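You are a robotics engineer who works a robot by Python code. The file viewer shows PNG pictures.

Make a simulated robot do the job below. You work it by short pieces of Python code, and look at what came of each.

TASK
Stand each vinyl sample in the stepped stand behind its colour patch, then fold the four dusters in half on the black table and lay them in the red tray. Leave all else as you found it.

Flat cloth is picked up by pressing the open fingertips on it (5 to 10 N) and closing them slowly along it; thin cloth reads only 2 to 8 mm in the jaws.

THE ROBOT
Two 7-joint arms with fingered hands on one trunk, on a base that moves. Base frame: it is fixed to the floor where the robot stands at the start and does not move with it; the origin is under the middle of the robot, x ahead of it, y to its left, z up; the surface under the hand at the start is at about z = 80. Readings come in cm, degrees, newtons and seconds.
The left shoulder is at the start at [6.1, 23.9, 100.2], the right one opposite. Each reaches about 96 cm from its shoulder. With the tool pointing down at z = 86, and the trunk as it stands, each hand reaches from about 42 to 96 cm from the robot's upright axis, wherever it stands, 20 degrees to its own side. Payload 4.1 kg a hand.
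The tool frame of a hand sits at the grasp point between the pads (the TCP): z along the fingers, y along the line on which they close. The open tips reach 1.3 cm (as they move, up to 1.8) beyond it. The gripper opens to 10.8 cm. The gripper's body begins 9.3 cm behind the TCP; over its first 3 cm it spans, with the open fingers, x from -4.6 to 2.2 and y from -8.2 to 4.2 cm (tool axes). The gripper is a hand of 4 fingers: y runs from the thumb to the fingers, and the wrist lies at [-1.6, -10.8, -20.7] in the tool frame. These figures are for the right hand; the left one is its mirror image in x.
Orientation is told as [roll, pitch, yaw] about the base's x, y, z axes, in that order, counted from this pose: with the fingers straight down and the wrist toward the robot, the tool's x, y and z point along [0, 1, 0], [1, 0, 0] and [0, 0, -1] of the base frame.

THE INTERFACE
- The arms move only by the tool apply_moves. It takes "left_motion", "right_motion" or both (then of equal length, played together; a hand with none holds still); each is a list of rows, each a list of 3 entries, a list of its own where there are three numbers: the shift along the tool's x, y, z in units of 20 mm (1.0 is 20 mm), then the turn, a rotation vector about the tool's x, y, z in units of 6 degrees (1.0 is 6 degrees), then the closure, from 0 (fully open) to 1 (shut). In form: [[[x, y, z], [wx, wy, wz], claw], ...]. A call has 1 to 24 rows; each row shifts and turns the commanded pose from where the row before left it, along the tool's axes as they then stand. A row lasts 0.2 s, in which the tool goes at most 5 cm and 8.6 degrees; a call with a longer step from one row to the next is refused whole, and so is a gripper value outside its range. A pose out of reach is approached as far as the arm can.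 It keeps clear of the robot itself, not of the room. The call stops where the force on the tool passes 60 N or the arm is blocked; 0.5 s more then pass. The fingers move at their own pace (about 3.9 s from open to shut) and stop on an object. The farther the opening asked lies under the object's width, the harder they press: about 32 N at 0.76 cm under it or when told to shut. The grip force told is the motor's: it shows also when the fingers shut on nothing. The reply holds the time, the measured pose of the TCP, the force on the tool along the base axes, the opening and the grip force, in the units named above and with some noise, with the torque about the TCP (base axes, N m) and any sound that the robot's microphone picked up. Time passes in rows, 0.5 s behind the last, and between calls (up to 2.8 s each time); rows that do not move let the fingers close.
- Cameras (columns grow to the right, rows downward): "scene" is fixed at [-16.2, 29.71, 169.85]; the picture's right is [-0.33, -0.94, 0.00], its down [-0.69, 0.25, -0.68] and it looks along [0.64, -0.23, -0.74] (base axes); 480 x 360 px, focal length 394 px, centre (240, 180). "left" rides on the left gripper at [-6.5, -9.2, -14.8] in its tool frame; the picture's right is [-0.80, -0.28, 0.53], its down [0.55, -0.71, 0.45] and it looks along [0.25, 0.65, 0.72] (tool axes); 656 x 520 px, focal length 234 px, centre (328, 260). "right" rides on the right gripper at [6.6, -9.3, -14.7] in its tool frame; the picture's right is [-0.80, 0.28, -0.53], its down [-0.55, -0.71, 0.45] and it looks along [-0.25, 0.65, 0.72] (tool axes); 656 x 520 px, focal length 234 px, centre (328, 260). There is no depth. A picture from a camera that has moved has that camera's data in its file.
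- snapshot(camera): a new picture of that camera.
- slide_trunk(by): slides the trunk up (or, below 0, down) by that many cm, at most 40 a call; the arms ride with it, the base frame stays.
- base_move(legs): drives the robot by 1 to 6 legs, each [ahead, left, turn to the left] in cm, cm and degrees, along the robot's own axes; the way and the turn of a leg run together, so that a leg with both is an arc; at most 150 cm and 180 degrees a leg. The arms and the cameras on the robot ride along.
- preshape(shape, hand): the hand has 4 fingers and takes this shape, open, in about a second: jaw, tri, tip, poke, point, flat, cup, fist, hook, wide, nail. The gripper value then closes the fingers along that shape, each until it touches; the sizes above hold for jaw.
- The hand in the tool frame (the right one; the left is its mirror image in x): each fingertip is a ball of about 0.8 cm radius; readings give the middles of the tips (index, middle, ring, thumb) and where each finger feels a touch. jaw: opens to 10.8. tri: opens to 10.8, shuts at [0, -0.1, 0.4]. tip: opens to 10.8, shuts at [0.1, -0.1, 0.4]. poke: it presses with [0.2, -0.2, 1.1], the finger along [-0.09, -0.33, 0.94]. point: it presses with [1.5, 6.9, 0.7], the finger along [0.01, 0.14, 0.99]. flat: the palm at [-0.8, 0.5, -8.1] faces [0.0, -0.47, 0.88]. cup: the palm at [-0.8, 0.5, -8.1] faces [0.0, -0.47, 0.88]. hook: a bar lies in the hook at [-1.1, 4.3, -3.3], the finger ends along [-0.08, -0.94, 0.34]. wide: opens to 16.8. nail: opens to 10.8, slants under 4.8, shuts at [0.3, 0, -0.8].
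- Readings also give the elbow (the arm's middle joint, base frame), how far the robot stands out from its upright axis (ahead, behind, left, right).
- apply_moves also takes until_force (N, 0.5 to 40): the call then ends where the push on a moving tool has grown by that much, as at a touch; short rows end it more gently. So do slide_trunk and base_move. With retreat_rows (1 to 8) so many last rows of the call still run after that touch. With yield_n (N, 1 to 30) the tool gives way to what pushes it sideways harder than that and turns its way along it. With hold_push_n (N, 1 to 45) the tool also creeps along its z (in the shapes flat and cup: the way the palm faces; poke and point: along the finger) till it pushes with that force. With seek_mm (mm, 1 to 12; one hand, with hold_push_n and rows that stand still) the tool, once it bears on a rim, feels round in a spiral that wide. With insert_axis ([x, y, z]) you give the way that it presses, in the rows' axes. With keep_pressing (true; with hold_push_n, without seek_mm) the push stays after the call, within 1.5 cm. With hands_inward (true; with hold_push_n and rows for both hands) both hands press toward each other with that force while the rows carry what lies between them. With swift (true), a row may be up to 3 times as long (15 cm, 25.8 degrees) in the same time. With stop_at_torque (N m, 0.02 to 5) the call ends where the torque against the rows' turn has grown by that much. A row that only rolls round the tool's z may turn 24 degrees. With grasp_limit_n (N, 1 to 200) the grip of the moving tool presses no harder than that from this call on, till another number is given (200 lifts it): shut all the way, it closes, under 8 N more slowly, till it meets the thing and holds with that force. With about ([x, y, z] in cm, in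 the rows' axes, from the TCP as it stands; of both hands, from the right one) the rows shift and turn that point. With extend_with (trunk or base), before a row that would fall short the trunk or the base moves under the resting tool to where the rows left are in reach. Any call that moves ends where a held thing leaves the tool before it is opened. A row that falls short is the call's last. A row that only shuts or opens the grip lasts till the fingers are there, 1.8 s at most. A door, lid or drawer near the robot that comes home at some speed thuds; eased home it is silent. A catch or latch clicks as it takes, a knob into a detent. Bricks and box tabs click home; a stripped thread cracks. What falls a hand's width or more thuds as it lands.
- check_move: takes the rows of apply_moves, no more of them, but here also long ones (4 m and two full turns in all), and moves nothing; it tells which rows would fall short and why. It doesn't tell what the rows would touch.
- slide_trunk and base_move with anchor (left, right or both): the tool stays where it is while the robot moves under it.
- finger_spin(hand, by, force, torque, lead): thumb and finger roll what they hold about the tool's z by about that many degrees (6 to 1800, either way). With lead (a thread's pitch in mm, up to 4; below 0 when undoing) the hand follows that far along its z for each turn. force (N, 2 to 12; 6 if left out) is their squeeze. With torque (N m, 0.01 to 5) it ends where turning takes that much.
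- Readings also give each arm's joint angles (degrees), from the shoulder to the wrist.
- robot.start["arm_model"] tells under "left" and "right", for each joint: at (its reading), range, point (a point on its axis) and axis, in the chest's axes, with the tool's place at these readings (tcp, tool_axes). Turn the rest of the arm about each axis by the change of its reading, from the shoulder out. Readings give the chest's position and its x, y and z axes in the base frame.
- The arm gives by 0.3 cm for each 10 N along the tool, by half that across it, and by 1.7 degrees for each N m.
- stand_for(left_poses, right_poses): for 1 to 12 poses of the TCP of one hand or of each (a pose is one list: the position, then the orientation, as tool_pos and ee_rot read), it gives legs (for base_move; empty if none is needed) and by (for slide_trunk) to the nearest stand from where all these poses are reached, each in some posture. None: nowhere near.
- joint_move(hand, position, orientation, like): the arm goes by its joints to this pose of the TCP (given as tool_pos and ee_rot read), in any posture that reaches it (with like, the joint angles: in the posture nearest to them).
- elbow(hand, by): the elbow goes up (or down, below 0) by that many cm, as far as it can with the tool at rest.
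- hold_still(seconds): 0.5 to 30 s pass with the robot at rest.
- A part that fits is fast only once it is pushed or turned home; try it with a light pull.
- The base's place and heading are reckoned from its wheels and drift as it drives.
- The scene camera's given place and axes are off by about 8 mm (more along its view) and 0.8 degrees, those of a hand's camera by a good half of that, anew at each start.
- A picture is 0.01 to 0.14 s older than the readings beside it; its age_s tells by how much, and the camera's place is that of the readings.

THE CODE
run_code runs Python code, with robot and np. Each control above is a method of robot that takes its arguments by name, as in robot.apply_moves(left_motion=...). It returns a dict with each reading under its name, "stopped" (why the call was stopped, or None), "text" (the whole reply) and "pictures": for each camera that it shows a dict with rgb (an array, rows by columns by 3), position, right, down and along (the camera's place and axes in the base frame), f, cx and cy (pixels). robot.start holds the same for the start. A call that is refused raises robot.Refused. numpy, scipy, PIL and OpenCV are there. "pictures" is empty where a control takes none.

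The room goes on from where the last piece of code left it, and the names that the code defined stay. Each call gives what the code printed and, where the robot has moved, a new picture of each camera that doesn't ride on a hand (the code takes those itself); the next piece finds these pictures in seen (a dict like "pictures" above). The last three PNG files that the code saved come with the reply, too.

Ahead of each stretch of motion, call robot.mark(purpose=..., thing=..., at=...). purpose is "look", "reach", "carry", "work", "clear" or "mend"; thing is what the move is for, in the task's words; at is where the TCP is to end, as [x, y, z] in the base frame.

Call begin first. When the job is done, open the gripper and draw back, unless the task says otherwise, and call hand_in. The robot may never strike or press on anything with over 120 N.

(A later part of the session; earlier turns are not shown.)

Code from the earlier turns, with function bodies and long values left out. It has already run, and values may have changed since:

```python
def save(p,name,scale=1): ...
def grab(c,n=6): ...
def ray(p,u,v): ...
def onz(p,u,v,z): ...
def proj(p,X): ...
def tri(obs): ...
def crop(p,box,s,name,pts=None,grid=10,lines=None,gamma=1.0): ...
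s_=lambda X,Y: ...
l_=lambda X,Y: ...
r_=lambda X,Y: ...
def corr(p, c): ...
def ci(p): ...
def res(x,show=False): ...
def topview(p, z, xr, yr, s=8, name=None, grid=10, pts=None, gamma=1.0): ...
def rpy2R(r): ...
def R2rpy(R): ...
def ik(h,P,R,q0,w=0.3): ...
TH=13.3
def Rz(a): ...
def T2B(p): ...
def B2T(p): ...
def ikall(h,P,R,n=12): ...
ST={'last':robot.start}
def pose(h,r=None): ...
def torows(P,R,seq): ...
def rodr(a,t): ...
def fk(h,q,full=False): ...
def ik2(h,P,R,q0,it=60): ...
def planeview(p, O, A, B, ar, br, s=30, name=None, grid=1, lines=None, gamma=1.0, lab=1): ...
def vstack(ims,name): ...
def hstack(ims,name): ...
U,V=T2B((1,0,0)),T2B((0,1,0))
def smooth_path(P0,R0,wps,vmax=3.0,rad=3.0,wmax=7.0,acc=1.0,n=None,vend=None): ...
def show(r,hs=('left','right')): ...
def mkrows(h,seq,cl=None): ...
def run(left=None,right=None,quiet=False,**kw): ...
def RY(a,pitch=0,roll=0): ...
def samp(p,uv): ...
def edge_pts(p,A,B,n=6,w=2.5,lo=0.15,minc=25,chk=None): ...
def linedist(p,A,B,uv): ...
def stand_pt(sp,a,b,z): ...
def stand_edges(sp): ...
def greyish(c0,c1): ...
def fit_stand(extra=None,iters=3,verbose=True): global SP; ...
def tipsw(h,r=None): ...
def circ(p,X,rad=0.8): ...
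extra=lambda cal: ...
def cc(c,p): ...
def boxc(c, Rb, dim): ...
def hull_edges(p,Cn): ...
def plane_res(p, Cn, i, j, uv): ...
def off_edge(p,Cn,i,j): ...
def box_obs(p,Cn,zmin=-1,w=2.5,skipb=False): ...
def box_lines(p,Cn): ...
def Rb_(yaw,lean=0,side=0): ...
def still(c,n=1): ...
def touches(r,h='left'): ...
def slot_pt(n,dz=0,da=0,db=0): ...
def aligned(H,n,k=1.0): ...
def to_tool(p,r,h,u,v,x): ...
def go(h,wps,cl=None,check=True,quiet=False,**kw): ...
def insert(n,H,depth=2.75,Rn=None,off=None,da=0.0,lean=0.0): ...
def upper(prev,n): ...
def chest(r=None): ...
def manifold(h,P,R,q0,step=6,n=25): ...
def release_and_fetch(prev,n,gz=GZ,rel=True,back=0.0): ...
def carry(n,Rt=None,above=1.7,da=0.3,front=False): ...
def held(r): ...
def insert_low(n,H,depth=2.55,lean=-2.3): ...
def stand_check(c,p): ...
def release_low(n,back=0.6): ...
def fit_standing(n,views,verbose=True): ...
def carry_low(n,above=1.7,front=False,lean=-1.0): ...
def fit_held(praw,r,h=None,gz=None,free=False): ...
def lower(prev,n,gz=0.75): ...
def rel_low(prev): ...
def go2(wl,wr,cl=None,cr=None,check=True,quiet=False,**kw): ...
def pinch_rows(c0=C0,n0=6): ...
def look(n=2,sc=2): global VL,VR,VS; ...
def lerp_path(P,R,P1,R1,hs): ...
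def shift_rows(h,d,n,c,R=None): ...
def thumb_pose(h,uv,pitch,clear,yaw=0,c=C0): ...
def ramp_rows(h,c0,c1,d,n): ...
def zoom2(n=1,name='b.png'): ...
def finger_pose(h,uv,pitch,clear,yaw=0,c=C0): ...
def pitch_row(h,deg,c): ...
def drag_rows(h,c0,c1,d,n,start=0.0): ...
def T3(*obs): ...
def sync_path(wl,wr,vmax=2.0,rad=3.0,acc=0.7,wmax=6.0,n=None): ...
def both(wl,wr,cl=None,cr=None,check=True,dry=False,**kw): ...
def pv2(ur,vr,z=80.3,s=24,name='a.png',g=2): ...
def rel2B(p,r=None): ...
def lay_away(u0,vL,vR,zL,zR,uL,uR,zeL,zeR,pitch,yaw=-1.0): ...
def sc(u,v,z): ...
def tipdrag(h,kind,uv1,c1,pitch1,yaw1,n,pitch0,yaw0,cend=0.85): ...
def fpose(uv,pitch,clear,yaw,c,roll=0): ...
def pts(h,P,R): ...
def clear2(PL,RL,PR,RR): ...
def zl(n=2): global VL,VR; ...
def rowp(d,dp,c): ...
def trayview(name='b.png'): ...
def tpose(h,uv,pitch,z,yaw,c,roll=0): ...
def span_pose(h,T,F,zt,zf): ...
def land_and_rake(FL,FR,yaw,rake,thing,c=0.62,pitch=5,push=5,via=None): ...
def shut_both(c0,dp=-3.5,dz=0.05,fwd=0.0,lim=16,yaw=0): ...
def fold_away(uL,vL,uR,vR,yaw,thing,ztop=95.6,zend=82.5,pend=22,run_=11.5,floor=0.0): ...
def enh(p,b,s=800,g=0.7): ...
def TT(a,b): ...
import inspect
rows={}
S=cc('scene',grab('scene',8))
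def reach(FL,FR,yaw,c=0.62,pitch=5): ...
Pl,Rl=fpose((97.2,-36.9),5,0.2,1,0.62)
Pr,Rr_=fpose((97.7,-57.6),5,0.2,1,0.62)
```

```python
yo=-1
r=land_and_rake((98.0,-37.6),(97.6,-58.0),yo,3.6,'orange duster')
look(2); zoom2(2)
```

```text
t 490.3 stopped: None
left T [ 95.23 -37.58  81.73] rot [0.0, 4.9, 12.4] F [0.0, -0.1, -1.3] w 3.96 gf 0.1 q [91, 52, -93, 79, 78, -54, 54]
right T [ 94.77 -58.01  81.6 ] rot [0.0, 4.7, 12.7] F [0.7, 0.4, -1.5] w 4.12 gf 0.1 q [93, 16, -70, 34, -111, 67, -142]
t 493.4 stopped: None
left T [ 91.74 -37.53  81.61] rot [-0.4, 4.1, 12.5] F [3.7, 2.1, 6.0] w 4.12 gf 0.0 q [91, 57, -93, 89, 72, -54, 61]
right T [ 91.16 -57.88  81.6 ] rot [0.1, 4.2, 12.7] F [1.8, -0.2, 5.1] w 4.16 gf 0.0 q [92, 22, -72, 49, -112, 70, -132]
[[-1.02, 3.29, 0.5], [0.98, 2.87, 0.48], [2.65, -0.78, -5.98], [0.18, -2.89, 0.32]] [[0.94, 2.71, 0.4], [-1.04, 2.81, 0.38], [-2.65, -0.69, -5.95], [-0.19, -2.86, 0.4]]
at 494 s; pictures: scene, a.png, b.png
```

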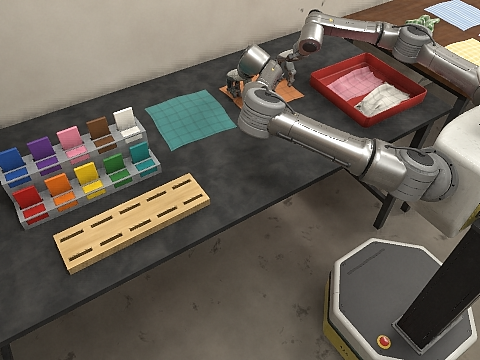

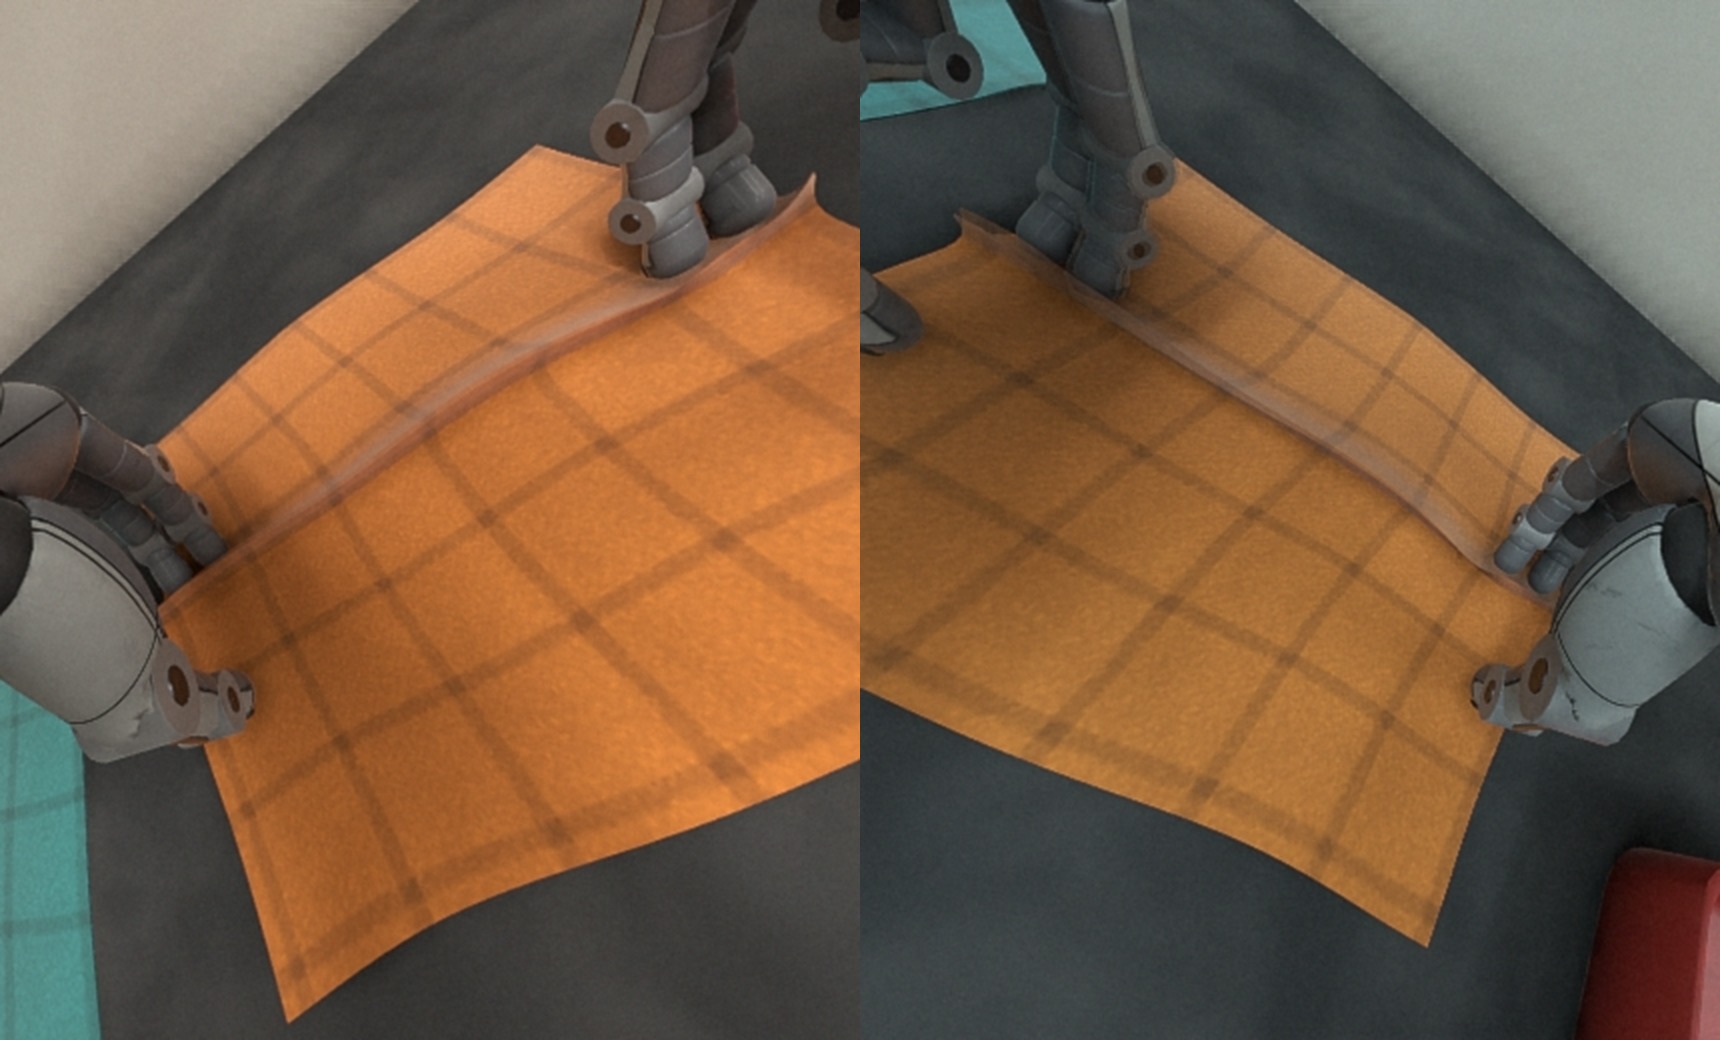

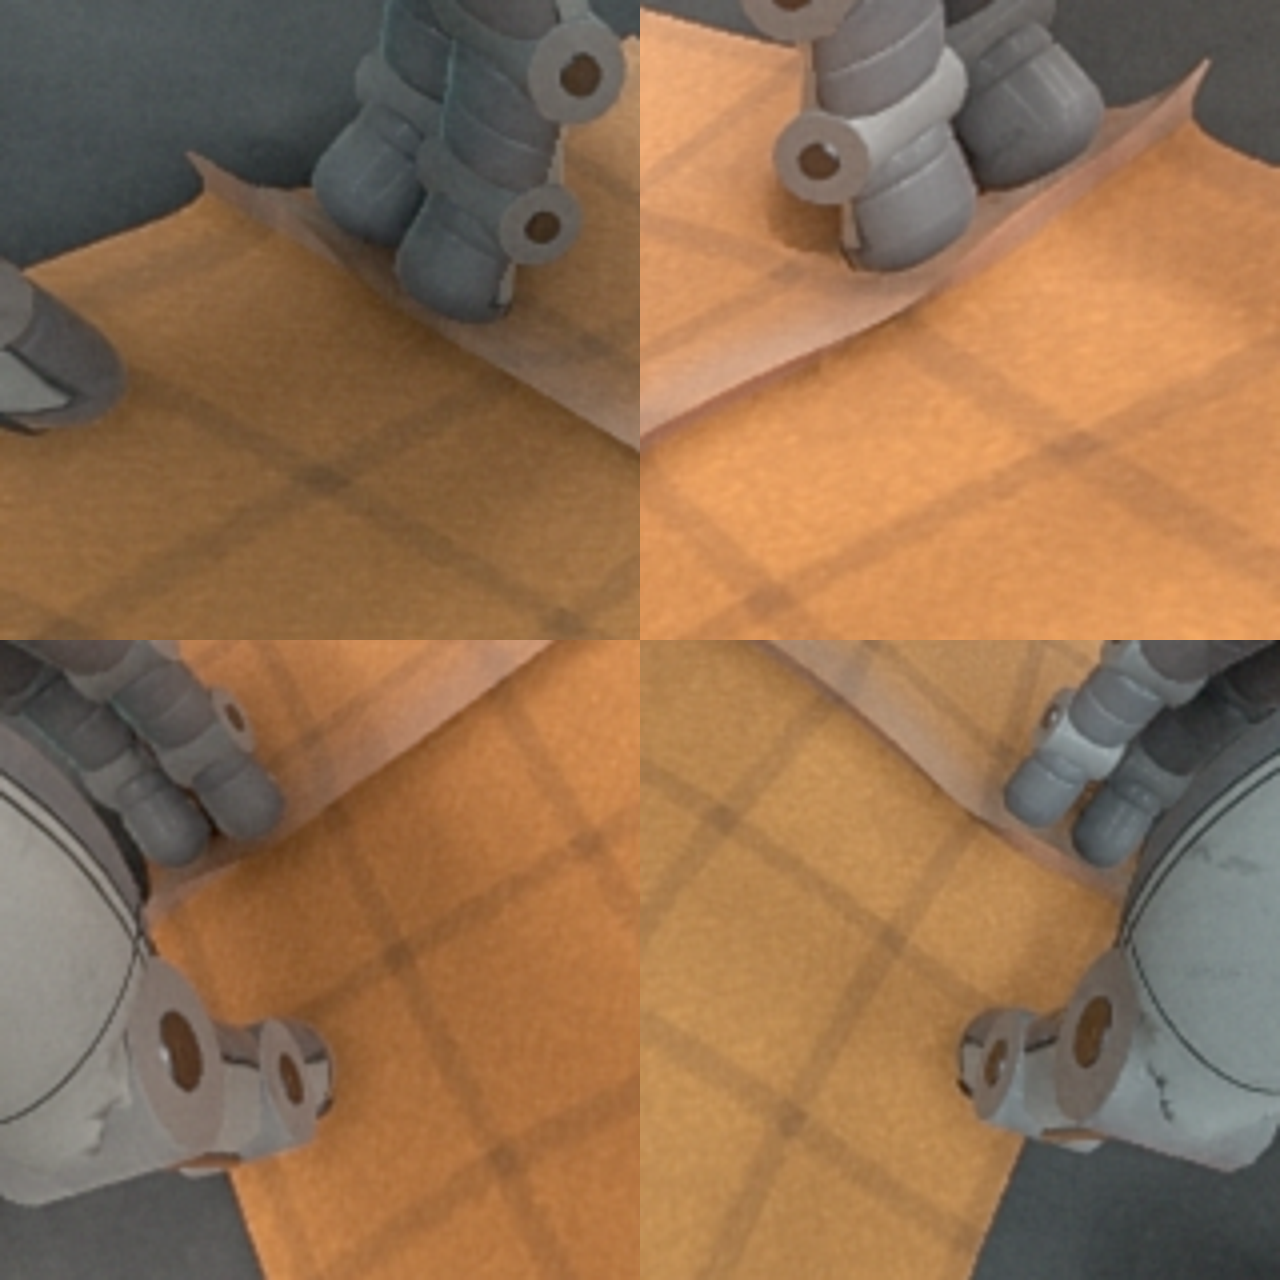

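```python
pv2((78,106),(-64,-31),z=80.15,s=26,name='b.png',g=2)
print('crest mid',TT((425,418),(1325,445)),TT((330,485),(1200,372)))
for z in (81,81.5,82):
    print(z,'L tip',B2T(onz(VR,(958-860)/2,209/2,z)).round(1),'R tip',B2T(onz(VL,226+813/2,173/2,z)).round(1))
```

```text
crest mid (array([ 93.27, -48.  ,  81.54]), [array([2.3, 2.9]), array([ 1.8, -2.8])]) (array([ 91.97, -44.04,  83.29]), [array([3. , 3.9]), array([ 2.7, -4.1])])
81 L tip [ 93.3 -34.7  81. ] R tip [ 93.4 -60.5  81. ]
81.5 L tip [ 93.  -35.2  81.5] R tip [ 93.1 -60.   81.5]
82 L tip [ 92.7 -35.7  82. ] R tip [ 92.7 -59.4  82. ]
at 494 s; pictures: b.png
```

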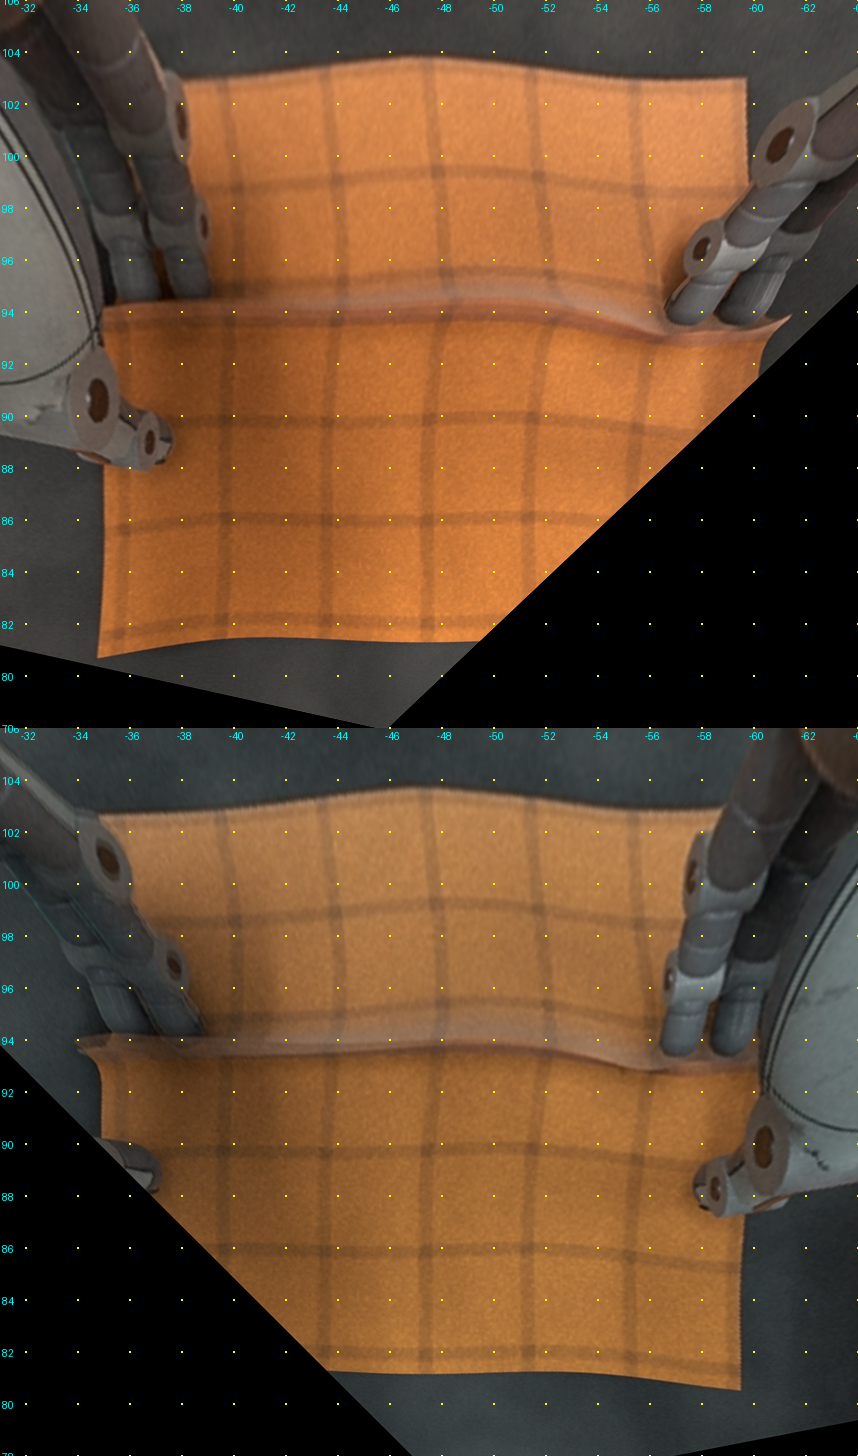

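```python
r=shut_both(0.62,fwd=1.1,yaw=yo)
look(2); zoom2(2)
```

```text
t 496.9 stopped: None
left T [ 92.76 -37.6   81.53] rot [-0.1, 1.2, 12.4] F [3.9, 0.3, 4.6] w 0.0 gf 16.3 q [90, 57, -93, 89, 68, -53, 64]
right T [ 92.2  -57.83  81.64] rot [-0.1, 1.1, 12.4] F [-0.5, 0.6, 6.4] w 0.0 gf 16.4 q [92, 22, -73, 49, -114, 68, -130]
  | left_mean force: [1.83, -0.64, 2.94]
  | right_mean force: [1.9, 0.89, 3.57]
[[-0.87, 0.03, 0.33], [0.83, 0.7, 0.58], [2.64, -0.74, -6.15], [-0.13, -0.74, 0.45]] [[0.92, 0.4, 0.49], [-1.23, 0.23, 0.37], [-2.75, -0.7, -6.42], [0.03, -1.04, 0.42]]
at 498 s; pictures: scene, a.png, b.png
```

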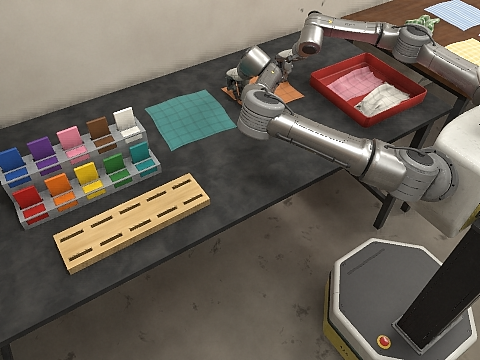

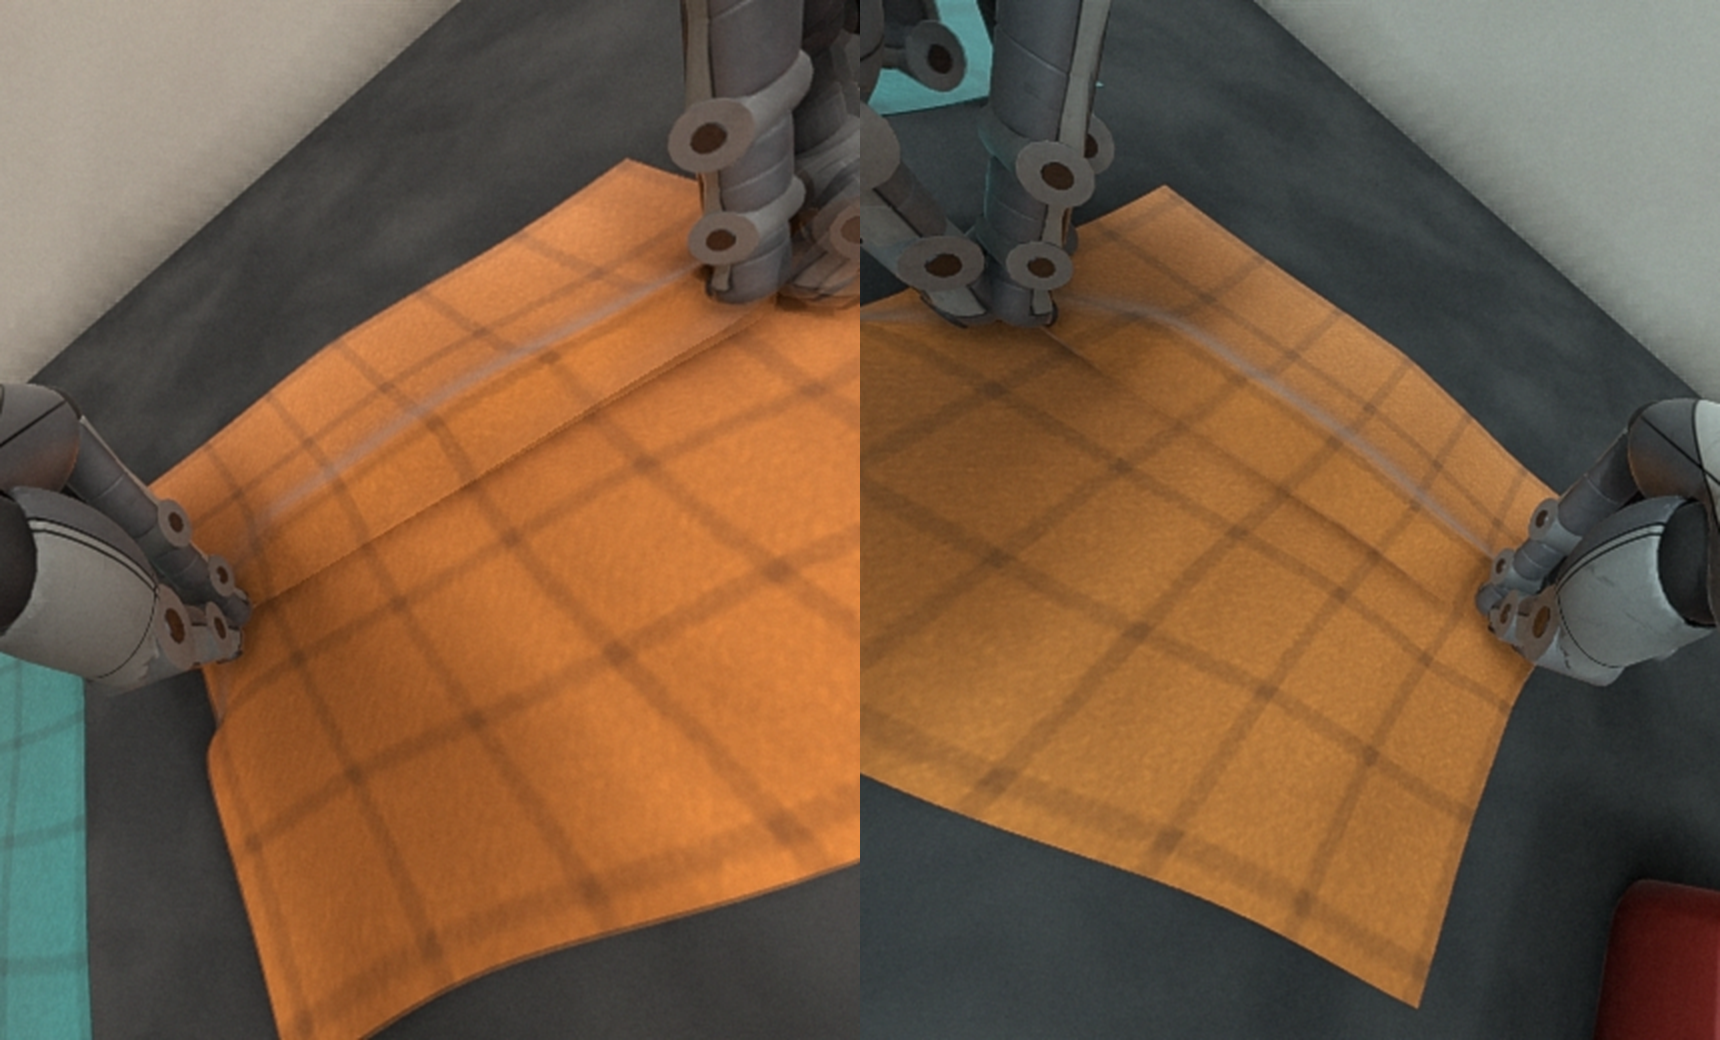

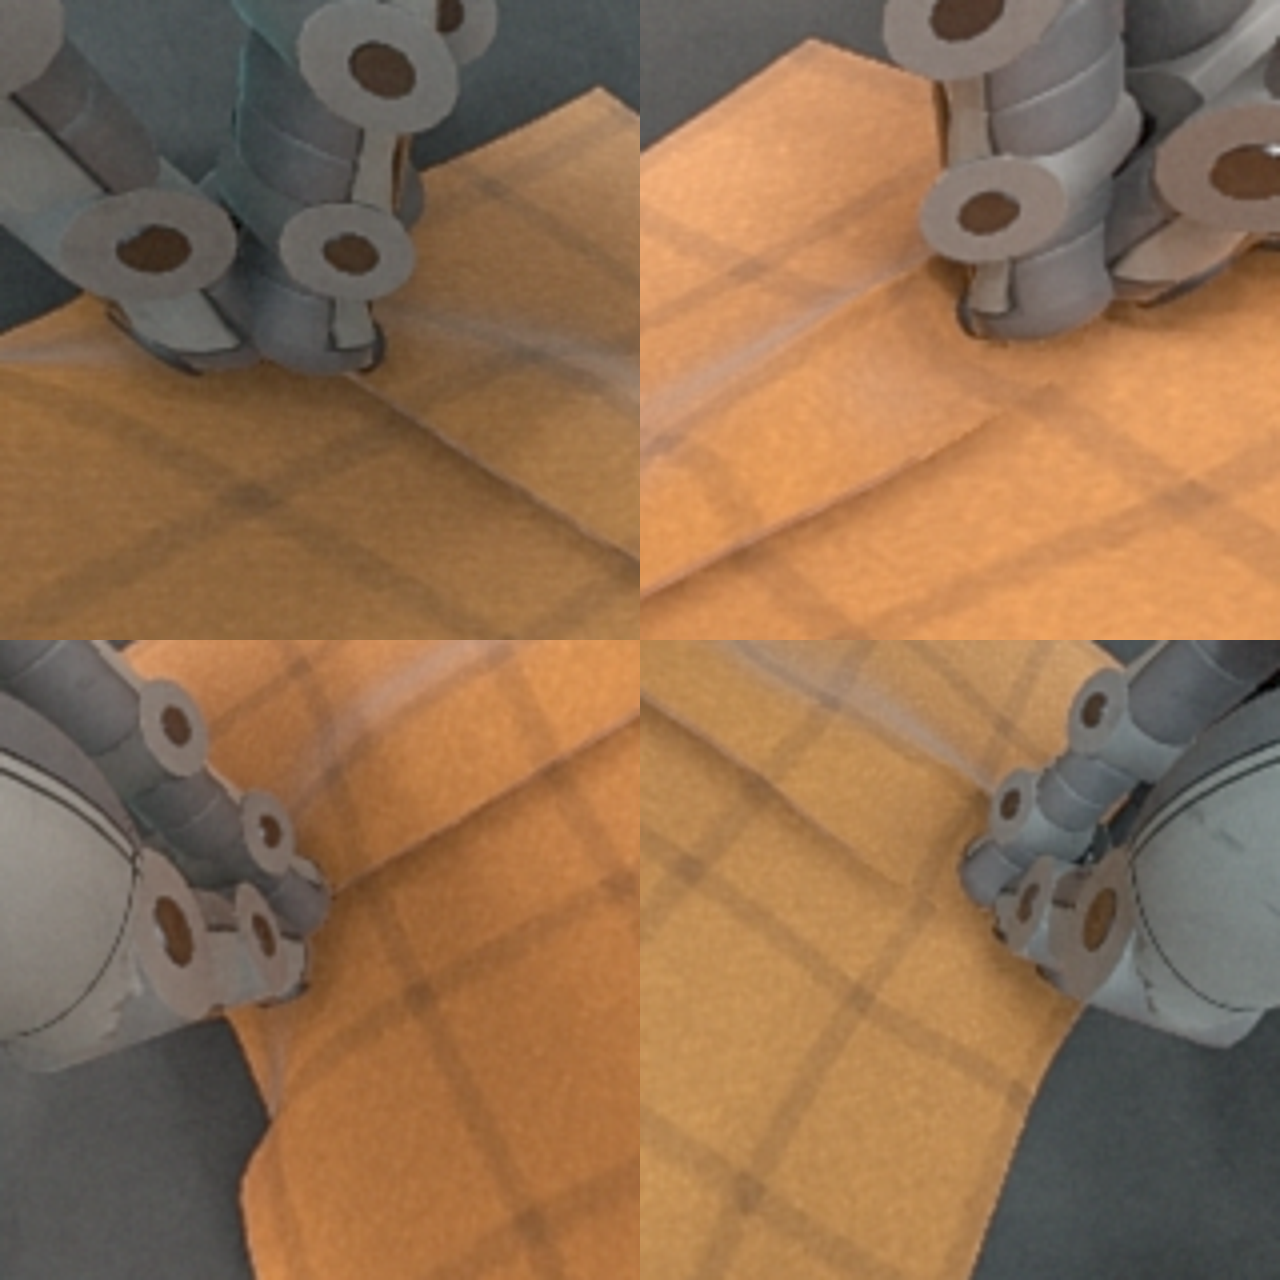

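```python
look(3); pv2((78,106),(-64,-31),z=80.2,s=26,name='b.png',g=2)
print(ST['last']['text'])
```

```text
time_s: 496.9
left_tool_pos: [98.92, -15.25, 81.53]
left_ee_rot: [-0.1, 1.2, 12.4]
left_wrist_force: [3.9, 0.3, 4.6]
left_mean force: [1.83, -0.64, 2.94]
left_wrist_torque: [-0.13, 0.04, 0.0]
left_grip_width: 0.0
left_grip_force: 16.3
left_shape: tri
left_fingertips: [[-0.87, 0.03, 0.33], [0.83, 0.7, 0.58], [2.64, -0.74, -6.15], [-0.13, -0.74, 0.45]]
left_joint angles: [89.8, 56.9, -93.3, 89.2, 68.1, -52.6, 63.5]
left_elbow: [56.3, -4.0, 108.1]
right_tool_pos: [103.03, -35.07, 81.64]
right_ee_rot: [-0.1, 1.1, 12.4]
right_wrist_force: [-0.5, 0.6, 6.4]
right_mean force: [1.9, 0.89, 3.57]
right_wrist_torque: [0.11, -0.18, -0.01]
right_grip_width: 0.0
right_grip_force: 16.4
right_shape: tri
right_fingertips: [[0.92, 0.4, 0.49], [-1.23, 0.23, 0.37], [-2.75, -0.7, -6.42], [0.03, -1.04, 0.42]]
right_joint angles: [92.0, 22.2, -72.7, 49.3, -114.4, 67.6, -130.3]
right_elbow: [77.2, -68.4, 104.2]
left joints allow a turn about the tool's z of: [80.0, -40.0]
right joints allow a turn about the tool's z of: [50.0, -30.0]
trunk travel left (down, up): [-50.4, 43.6]
robot x, y, heading: [26.05, -55.96, 12.0]
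stands out: [85.0, 29.0, 53.0, 32.0]
chest position: [26.3, -55.78, 99.75]
chest axes: [[0.9775, 0.211, -0.0044], [-0.211, 0.9775, -0.0011], [0.0041, 0.002, 1.0]]
at 498 s; pictures: a.png, b.png
```

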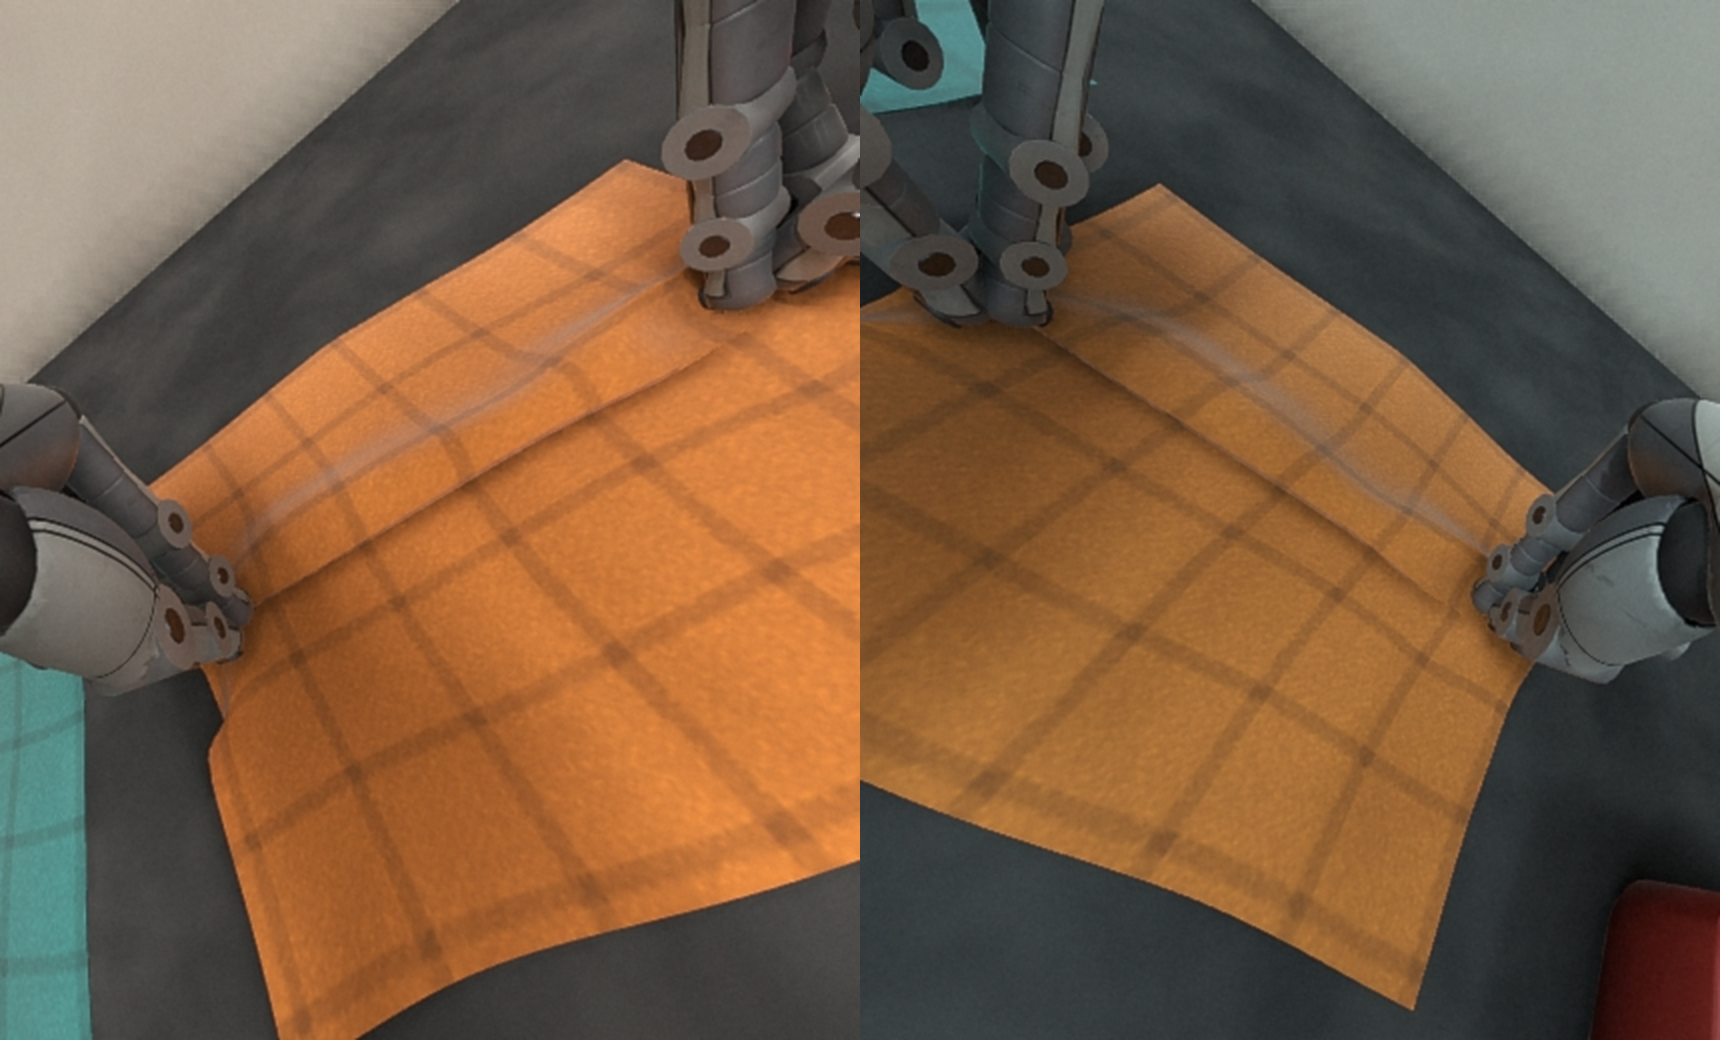

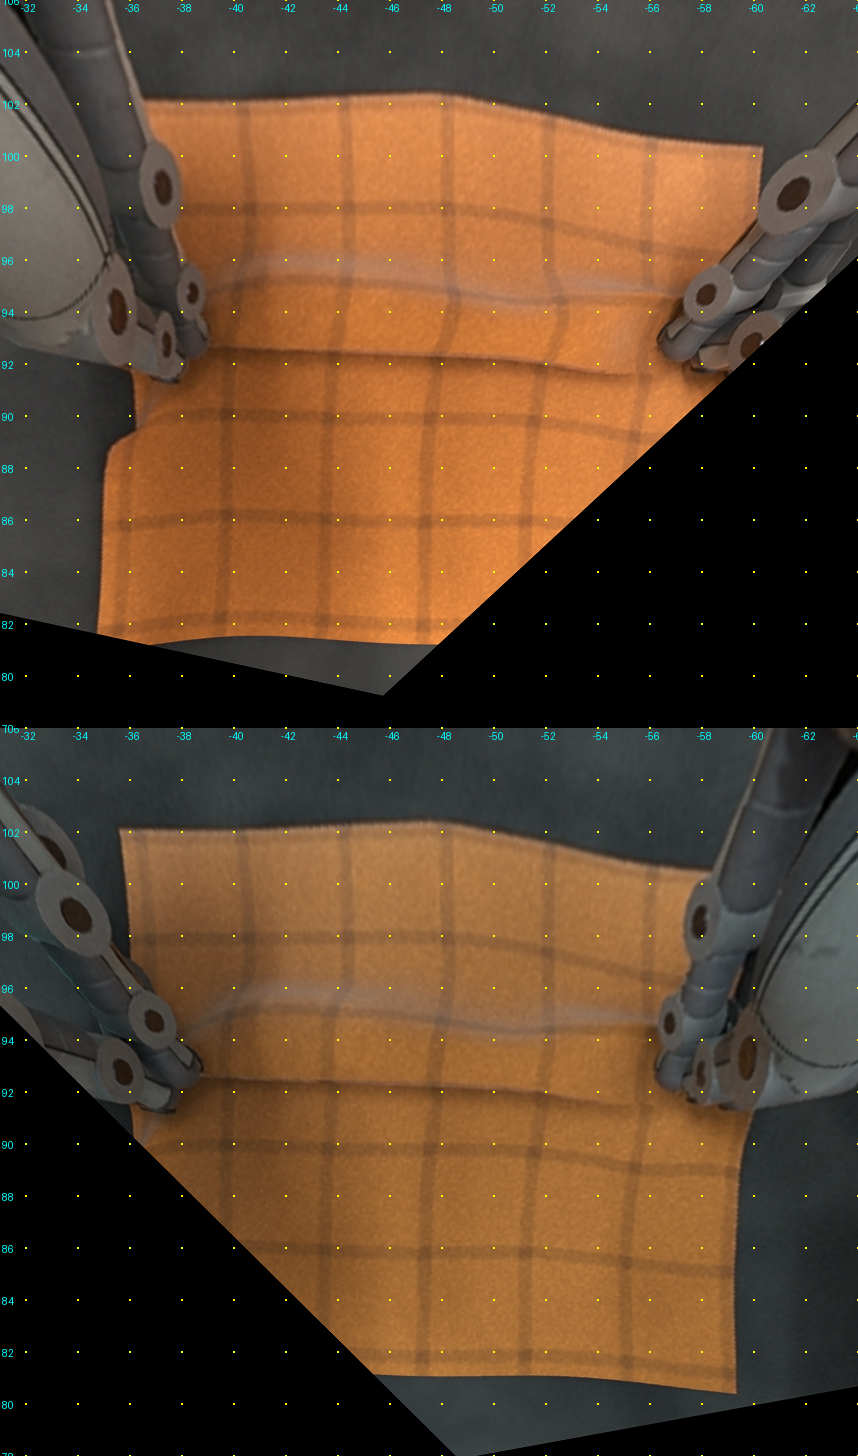

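```python
Pl,Rl=fpose((88.3,-37.3),5,0.2,0,0.62);Pr,Rr_=fpose((88.0,-57.7),5,0.2,0,0.62)
robot.mark(purpose='mend',thing='orange duster',at=[float(x) for x in Pl-6.2*U])
a,b=pose('left'),pose('right')
r=both([(a[0]+[0,0,2.6],a[1]),(Pl+[0,0,2.6],Rl),(Pl,Rl)],[(b[0]+[0,0,2.6],b[1]),(Pr+[0,0,2.6],Rr_),(Pr,Rr_)],([0,0.12,0.8,1],[1,1,0.62,0.62]),None,vmax=1.3,acc=0.6,rad=2.0,n=12)
if r['stopped'] is None:
    d=-6.2*U
    r=run(left=still(0.62,4)+shift_rows('left',d,10,0.62),right=still(0.62,4)+shift_rows('right',d,10,0.62),hold_push_n=5)
look(2); pv2((72,106),(-64,-31),z=80.2,s=22,name='b.png',g=2)
```

```text
t 500.9 stopped: None
left T [ 85.39 -37.25  81.55] rot [-0.1, 4.8, 12.9] F [1.1, 0.2, 0.1] w 4.06 gf 0.2 q [90, 64, -93, 104, 67, -58, 70]
right T [ 85.15 -57.81  81.54] rot [0.3, 5.2, 13.4] F [0.4, -0.8, 1.5] w 4.06 gf 0.1 q [92, 28, -74, 66, -112, 74, -121]
t 504.2 stopped: None
left T [ 79.29 -37.26  81.56] rot [-0.2, 5.0, 13.2] F [0.0, 0.2, 1.1] w 4.03 gf 0.1 q [89, 71, -92, 118, 63, -61, 77]
right T [ 79.09 -57.86  81.58] rot [0.3, 4.7, 13.3] F [3.6, 0.6, 6.1] w 4.19 gf 0.2 q [92, 33, -75, 82, -114, 77, -110]
at 505 s; pictures: scene, a.png, b.png
```

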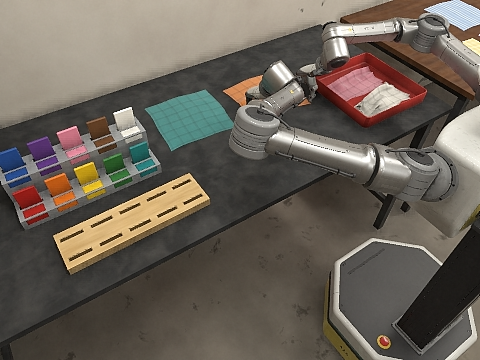

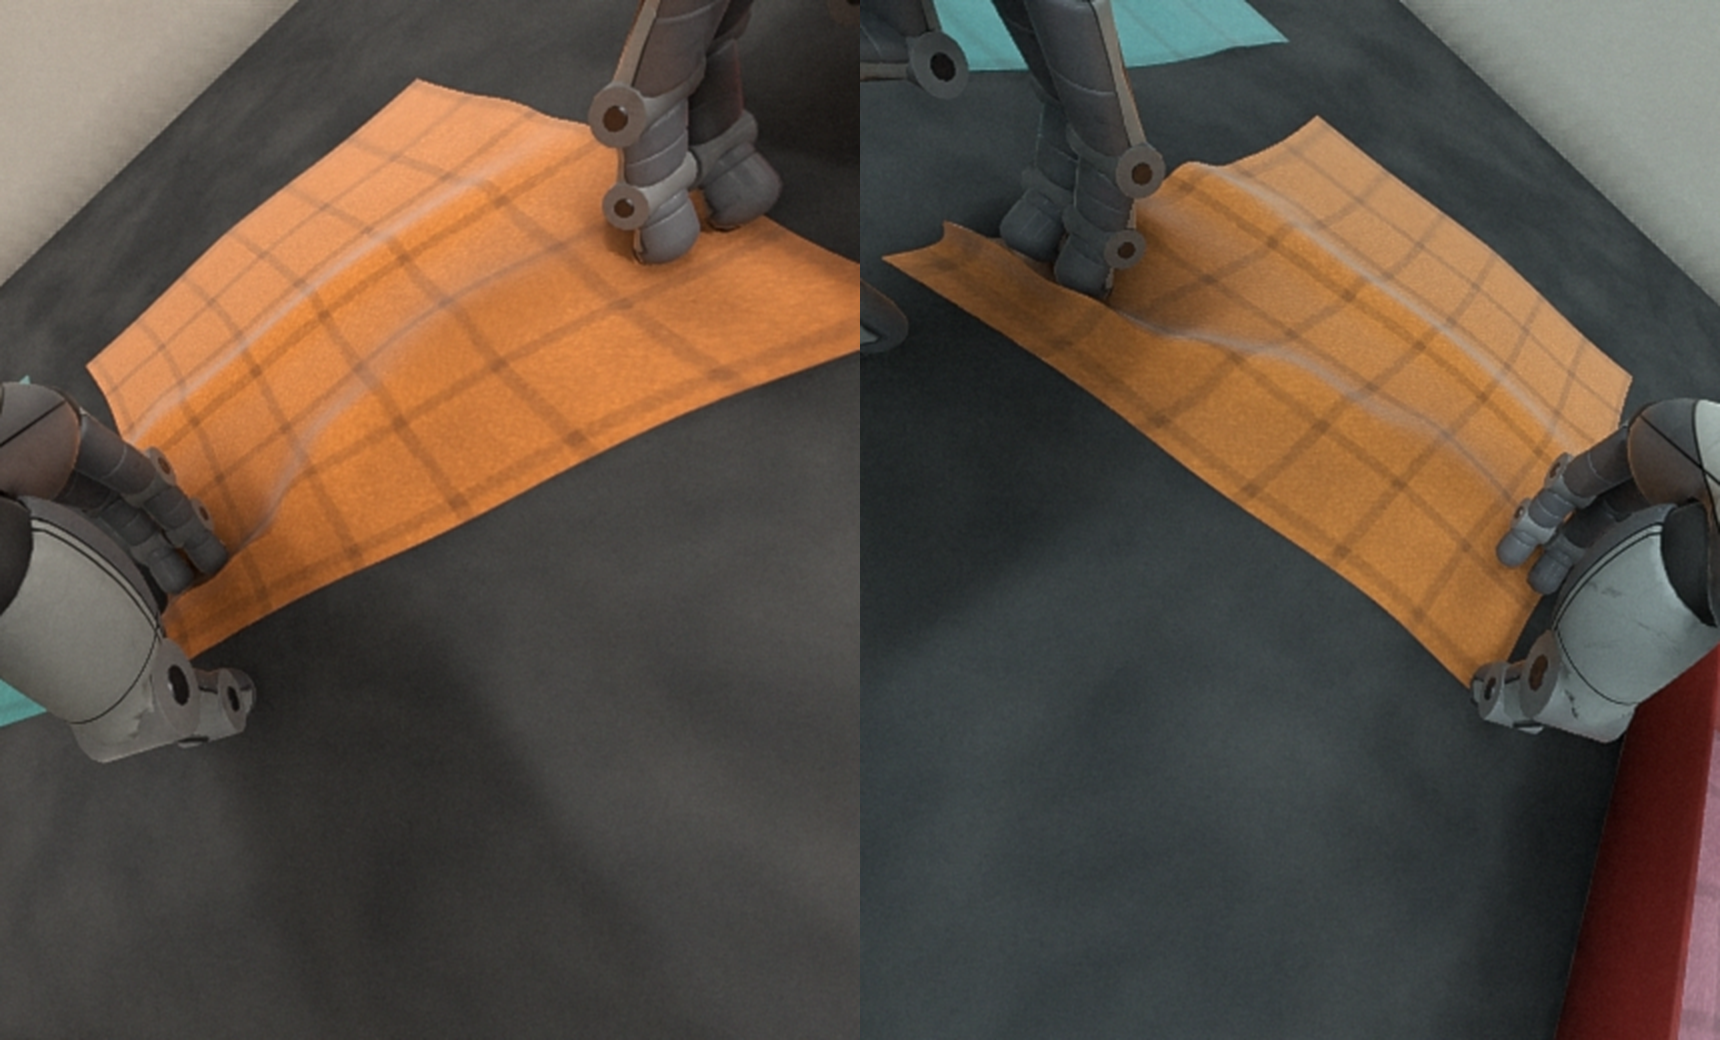

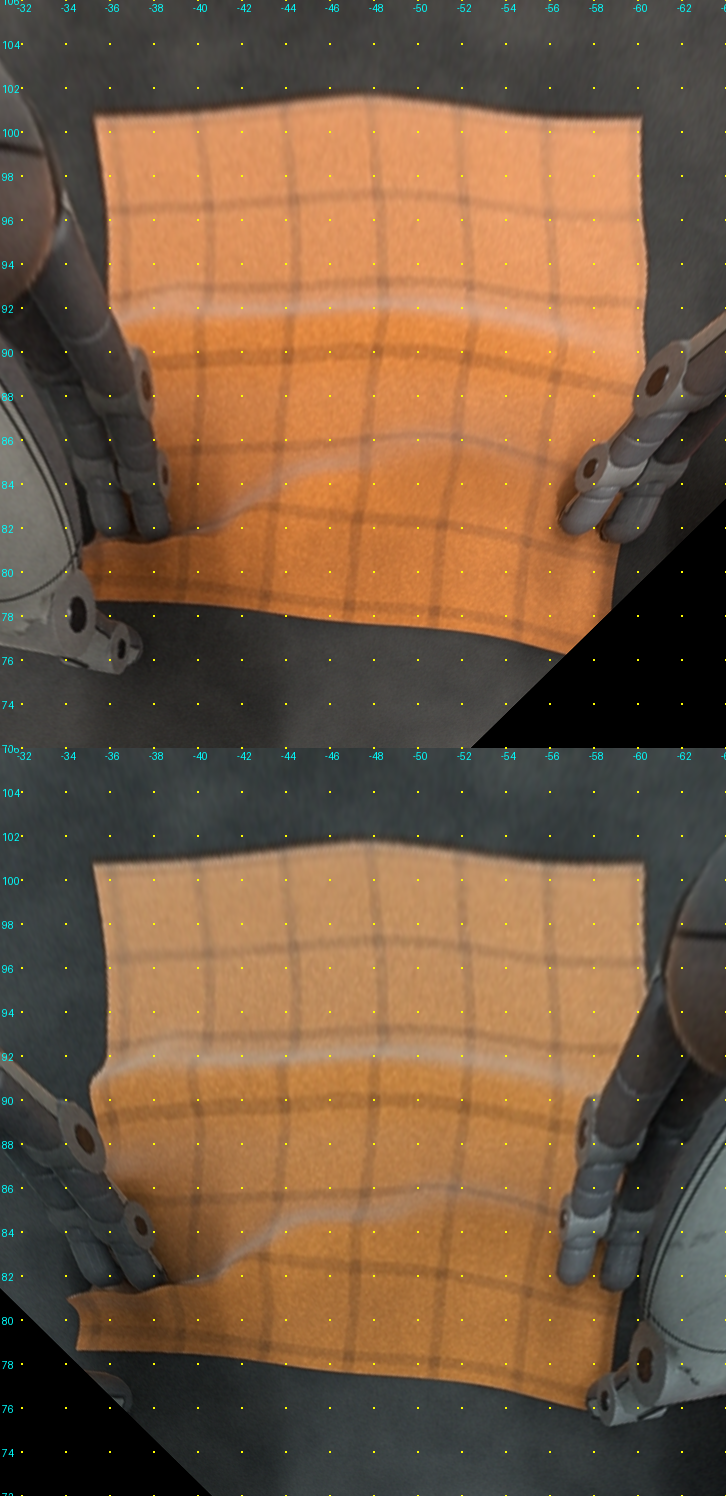

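```python
print(ST['last']['time_s'],B2T(pose('left')[0]),B2T(pose('right')[0]))
Pl,Rl=fpose((79.6,-37.1),5,0.2,0,0.62)
a=pose('left')
robot.mark(purpose='mend',thing='orange duster',at=[float(x) for x in Pl-3.4*U])
rows=mkrows('left',smooth_path('left',[(a[0]+[0,0,2.2],a[1]),(Pl+[0,0,2.2],Rl),(Pl,Rl)],vmax=1.2,acc=0.6,rad=1.2),0.62) if False else None
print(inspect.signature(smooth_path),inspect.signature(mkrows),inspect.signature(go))
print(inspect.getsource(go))
```

```text
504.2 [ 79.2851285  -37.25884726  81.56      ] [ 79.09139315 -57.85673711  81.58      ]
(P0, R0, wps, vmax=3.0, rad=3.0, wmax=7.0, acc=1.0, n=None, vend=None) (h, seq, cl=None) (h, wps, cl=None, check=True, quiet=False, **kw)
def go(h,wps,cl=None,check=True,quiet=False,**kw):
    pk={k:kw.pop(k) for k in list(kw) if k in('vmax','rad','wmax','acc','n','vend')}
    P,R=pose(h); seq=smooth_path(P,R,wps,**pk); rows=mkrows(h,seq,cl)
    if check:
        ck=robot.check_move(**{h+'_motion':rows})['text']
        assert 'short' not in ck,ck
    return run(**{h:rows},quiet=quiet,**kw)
at 505 s; pictures: none, as the robot has not moved
```

```python
r=go('left',[(a[0]+[0,0,2.2],a[1]),(Pl+[0,0,2.2],Rl),(Pl,Rl)],0.62,vmax=1.2,acc=0.6,rad=1.2)
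if r['stopped'] is None:
    r=run(left=still(0.62,4)+shift_rows('left',-3.5*U,7,0.62),hold_push_n=6)
look(2); pv2((72,106),(-64,-31),z=80.2,s=22,name='b.png',g=2)
```

```text
t 506.5 stopped: None
left T [ 76.69 -37.15  81.57] rot [-0.2, 5.1, 13.1] F [0.4, -0.4, 1.0] w 4.06 gf 0.1 q [88, 73, -92, 123, 61, -62, 80]
t 509.2 stopped: None
left T [ 73.35 -37.17  81.6 ] rot [0.1, 4.7, 13.1] F [4.0, 0.4, 5.4] w 4.09 gf 0.0 q [87, 76, -91, 129, 58, -65, 84]
at 509 s; pictures: scene, a.png, b.png
```

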